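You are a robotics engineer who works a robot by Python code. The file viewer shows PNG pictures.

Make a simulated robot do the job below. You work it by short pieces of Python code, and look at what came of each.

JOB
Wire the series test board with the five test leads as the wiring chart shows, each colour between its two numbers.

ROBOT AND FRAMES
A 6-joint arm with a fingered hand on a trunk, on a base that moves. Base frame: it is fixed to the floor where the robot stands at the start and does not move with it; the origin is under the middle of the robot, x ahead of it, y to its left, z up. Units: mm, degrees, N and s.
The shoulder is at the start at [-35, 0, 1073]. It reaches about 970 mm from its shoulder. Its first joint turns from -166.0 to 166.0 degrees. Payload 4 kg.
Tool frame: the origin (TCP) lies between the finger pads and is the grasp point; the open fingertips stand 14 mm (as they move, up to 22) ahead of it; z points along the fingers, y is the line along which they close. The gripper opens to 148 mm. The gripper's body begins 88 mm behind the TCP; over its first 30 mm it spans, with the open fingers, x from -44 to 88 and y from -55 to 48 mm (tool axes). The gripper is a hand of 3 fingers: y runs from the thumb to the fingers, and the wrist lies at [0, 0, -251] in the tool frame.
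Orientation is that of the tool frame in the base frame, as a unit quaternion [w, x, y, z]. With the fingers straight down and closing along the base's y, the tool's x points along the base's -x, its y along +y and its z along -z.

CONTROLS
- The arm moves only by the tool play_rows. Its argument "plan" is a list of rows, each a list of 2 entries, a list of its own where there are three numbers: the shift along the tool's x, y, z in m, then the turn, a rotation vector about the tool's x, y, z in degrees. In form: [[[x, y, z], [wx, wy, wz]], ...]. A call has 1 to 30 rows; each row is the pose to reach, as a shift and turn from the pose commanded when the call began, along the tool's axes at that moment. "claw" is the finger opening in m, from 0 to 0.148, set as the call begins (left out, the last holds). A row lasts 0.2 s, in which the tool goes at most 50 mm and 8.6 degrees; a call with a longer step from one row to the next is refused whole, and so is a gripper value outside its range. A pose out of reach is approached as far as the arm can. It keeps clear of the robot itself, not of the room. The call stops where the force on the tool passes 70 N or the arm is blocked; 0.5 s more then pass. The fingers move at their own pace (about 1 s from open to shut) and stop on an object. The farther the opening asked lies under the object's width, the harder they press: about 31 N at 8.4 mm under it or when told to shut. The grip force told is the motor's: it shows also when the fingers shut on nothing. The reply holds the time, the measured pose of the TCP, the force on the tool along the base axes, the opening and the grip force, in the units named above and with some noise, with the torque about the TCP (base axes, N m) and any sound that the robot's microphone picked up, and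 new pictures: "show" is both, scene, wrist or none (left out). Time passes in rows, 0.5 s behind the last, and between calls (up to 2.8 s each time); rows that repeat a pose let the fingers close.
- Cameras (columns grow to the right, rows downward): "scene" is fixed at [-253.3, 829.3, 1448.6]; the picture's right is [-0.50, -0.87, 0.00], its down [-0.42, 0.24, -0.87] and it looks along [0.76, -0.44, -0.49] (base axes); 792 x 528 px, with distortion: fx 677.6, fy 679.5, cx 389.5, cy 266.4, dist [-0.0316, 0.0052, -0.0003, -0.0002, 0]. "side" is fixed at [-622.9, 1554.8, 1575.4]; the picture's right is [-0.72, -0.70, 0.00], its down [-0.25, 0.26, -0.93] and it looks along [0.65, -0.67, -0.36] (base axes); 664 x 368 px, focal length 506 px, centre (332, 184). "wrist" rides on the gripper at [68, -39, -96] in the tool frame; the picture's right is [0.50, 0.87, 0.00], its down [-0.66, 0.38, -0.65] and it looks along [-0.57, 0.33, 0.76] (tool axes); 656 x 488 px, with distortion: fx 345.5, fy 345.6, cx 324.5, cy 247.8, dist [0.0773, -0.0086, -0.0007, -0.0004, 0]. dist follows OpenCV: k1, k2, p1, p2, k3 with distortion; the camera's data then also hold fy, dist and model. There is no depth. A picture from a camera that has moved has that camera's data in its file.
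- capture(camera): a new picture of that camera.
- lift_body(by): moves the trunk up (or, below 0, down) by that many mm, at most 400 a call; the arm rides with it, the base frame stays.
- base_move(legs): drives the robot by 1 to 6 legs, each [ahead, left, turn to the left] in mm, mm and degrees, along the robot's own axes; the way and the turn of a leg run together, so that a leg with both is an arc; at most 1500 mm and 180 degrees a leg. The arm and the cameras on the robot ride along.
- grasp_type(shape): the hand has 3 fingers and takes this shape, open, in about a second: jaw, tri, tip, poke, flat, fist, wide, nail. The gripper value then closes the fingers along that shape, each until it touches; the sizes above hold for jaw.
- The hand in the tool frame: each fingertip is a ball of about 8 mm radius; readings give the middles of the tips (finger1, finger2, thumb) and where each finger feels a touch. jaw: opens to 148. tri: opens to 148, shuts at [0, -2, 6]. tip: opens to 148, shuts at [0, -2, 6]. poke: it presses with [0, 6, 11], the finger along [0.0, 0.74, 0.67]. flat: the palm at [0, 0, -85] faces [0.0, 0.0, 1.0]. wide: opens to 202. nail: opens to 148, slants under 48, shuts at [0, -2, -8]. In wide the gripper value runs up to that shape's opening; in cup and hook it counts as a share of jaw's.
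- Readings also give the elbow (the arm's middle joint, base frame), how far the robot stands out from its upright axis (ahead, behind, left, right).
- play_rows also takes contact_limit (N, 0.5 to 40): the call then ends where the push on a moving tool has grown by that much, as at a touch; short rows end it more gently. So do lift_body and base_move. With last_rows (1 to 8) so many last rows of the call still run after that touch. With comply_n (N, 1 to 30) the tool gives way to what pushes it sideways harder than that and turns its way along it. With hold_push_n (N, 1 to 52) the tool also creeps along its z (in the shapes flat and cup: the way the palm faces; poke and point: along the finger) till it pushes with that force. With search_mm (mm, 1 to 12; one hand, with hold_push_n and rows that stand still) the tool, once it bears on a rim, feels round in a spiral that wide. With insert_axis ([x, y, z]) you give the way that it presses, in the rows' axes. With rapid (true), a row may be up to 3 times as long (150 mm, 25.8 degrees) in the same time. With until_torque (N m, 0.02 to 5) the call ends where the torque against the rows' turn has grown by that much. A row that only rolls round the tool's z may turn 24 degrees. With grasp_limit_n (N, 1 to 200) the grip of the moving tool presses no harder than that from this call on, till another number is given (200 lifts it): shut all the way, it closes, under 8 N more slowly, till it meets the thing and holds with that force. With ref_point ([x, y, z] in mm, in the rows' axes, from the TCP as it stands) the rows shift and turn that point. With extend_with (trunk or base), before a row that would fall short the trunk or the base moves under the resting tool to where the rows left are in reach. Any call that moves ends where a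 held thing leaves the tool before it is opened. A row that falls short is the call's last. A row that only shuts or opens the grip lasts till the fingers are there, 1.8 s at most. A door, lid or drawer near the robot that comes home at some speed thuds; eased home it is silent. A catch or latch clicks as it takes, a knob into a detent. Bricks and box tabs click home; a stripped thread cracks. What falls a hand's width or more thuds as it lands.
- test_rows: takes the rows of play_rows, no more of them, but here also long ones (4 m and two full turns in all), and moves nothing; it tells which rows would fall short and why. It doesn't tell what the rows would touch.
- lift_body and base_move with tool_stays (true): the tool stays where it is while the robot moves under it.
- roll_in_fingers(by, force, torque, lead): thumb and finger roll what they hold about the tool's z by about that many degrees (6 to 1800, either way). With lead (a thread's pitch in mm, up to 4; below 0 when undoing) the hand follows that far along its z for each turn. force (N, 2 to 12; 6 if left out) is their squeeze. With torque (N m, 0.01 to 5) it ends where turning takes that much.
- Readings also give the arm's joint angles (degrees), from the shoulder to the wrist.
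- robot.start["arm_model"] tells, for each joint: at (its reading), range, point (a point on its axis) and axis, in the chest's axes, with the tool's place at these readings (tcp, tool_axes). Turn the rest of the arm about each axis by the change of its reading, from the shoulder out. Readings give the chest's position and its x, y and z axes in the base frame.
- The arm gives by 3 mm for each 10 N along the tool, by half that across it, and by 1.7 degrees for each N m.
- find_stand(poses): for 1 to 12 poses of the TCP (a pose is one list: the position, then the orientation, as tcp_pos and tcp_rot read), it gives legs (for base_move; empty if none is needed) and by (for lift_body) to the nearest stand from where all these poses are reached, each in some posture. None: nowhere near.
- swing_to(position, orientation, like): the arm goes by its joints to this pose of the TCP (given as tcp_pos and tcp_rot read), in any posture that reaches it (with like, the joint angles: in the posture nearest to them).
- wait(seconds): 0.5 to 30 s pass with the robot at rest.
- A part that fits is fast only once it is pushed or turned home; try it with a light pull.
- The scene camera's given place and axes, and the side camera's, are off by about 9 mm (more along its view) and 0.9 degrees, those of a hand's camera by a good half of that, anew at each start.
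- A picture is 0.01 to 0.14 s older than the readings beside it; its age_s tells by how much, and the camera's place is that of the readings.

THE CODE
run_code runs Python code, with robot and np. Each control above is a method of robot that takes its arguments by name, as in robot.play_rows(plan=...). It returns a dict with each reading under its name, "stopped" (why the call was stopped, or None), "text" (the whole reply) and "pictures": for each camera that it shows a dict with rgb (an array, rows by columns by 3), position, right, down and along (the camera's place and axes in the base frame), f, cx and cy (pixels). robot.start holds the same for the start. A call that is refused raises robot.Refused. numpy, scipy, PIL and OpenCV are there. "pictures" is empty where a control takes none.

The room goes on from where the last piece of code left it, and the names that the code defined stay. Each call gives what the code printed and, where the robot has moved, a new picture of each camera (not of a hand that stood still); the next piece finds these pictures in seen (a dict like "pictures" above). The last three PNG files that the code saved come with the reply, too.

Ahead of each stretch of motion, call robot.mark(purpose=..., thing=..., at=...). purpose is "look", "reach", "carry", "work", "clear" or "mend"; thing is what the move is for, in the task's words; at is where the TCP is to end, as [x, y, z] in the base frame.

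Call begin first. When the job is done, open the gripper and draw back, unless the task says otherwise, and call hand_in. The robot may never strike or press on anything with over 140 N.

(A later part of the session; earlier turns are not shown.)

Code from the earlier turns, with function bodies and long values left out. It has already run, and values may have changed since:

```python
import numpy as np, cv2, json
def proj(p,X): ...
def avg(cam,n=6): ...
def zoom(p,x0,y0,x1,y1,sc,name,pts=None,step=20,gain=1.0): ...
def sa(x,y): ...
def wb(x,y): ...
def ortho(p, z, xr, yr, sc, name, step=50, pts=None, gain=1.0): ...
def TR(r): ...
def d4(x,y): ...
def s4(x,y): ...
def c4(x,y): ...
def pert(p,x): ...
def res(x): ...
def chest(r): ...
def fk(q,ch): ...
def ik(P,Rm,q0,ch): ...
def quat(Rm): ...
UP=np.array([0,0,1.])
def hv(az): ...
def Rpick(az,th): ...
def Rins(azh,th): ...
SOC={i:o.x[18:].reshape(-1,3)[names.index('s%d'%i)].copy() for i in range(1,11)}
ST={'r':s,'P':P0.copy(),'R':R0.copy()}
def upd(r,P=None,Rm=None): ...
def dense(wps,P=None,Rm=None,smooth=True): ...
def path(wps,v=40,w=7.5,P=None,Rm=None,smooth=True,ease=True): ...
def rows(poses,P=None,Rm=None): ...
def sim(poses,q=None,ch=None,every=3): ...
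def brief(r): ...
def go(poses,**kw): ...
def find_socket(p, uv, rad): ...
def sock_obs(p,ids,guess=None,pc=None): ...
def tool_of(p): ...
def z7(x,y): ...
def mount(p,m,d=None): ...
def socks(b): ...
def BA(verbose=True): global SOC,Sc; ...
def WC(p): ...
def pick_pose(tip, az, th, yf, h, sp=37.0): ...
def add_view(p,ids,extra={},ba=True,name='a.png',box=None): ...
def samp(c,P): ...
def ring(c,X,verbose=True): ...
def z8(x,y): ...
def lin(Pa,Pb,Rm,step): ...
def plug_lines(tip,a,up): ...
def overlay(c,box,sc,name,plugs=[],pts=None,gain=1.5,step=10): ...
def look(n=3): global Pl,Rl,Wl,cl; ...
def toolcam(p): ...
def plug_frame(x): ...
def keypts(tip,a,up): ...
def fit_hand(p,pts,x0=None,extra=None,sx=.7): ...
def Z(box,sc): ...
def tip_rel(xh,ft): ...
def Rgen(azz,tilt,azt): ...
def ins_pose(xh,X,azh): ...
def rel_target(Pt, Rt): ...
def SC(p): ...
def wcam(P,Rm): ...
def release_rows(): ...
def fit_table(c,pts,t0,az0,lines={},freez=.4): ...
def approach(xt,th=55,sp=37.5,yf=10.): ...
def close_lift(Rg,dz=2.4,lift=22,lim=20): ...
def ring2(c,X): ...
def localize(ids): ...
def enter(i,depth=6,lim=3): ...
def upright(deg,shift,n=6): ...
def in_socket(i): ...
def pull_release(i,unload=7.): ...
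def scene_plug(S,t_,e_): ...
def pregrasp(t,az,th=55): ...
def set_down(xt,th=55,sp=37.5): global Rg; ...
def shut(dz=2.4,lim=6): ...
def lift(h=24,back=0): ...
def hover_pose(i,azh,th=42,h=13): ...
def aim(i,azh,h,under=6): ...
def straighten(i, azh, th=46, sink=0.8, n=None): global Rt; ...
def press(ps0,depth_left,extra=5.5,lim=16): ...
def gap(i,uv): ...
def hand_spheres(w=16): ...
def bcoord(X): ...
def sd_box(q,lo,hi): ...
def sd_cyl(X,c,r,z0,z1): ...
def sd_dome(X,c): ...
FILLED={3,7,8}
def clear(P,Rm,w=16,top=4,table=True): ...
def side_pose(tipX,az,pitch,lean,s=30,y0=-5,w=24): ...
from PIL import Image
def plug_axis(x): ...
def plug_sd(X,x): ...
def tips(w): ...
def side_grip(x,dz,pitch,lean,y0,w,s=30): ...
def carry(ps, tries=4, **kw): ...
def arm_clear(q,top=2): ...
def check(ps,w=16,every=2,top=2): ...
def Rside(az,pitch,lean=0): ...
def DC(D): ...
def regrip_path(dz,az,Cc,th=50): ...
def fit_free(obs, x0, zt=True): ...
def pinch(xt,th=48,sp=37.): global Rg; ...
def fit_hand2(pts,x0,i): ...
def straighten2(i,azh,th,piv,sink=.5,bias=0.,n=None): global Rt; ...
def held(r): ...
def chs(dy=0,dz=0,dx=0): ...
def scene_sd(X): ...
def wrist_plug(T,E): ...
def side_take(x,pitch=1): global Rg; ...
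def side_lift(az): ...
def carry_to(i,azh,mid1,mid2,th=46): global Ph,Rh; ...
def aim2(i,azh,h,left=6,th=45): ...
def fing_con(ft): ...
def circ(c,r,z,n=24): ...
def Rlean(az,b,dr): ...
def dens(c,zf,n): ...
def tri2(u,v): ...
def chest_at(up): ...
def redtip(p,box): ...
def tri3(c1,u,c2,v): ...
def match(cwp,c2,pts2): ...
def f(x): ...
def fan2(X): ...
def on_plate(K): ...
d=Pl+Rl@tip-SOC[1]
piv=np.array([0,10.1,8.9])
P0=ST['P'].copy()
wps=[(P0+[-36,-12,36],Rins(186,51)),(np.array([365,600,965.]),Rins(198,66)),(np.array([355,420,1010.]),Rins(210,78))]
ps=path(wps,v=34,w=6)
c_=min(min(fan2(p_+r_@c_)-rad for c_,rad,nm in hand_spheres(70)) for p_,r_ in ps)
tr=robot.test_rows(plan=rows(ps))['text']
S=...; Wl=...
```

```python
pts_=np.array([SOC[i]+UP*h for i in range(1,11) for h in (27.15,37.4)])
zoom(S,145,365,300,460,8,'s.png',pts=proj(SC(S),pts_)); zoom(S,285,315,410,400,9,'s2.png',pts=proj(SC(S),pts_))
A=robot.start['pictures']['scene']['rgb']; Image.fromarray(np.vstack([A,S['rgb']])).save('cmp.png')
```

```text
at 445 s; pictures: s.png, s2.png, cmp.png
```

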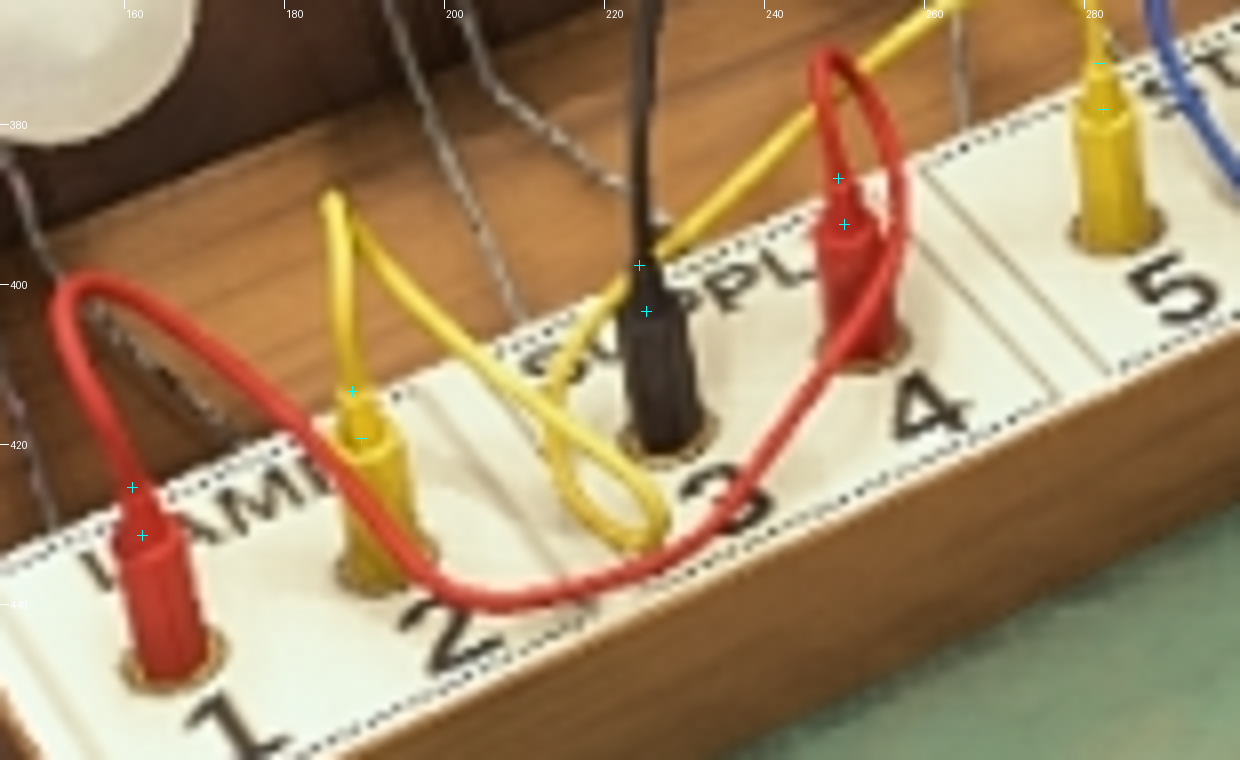

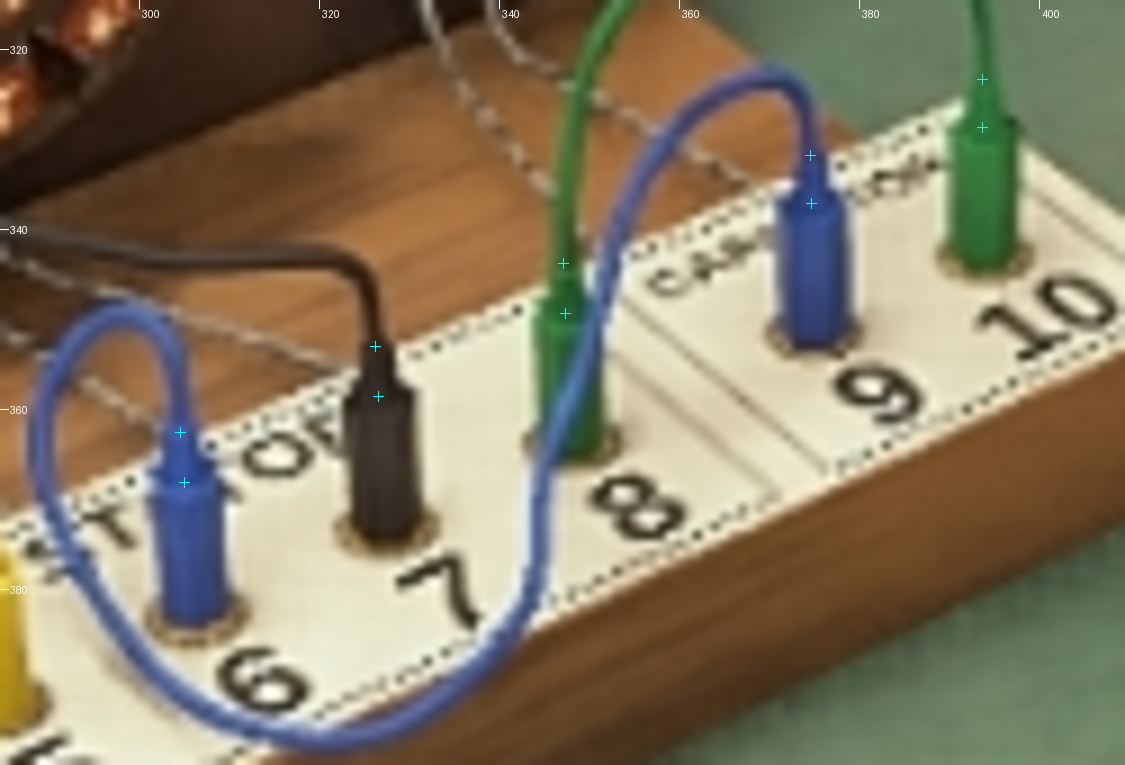

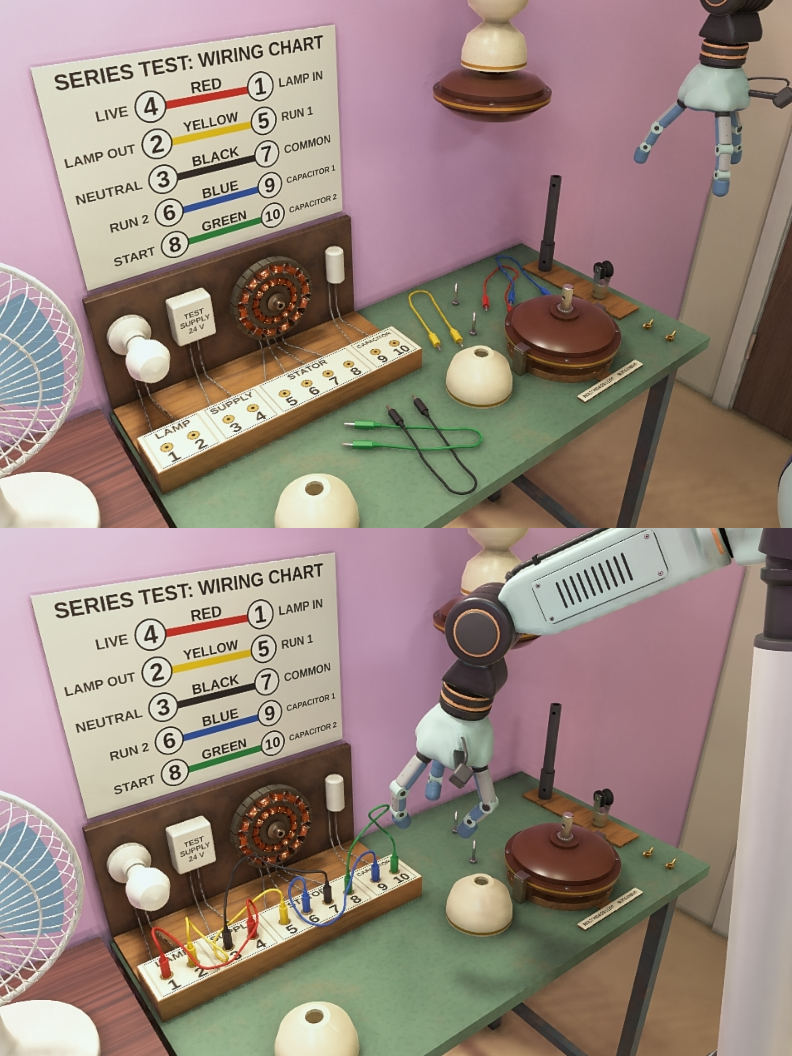

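Request:
hand_in()

```text
Handed in.
```

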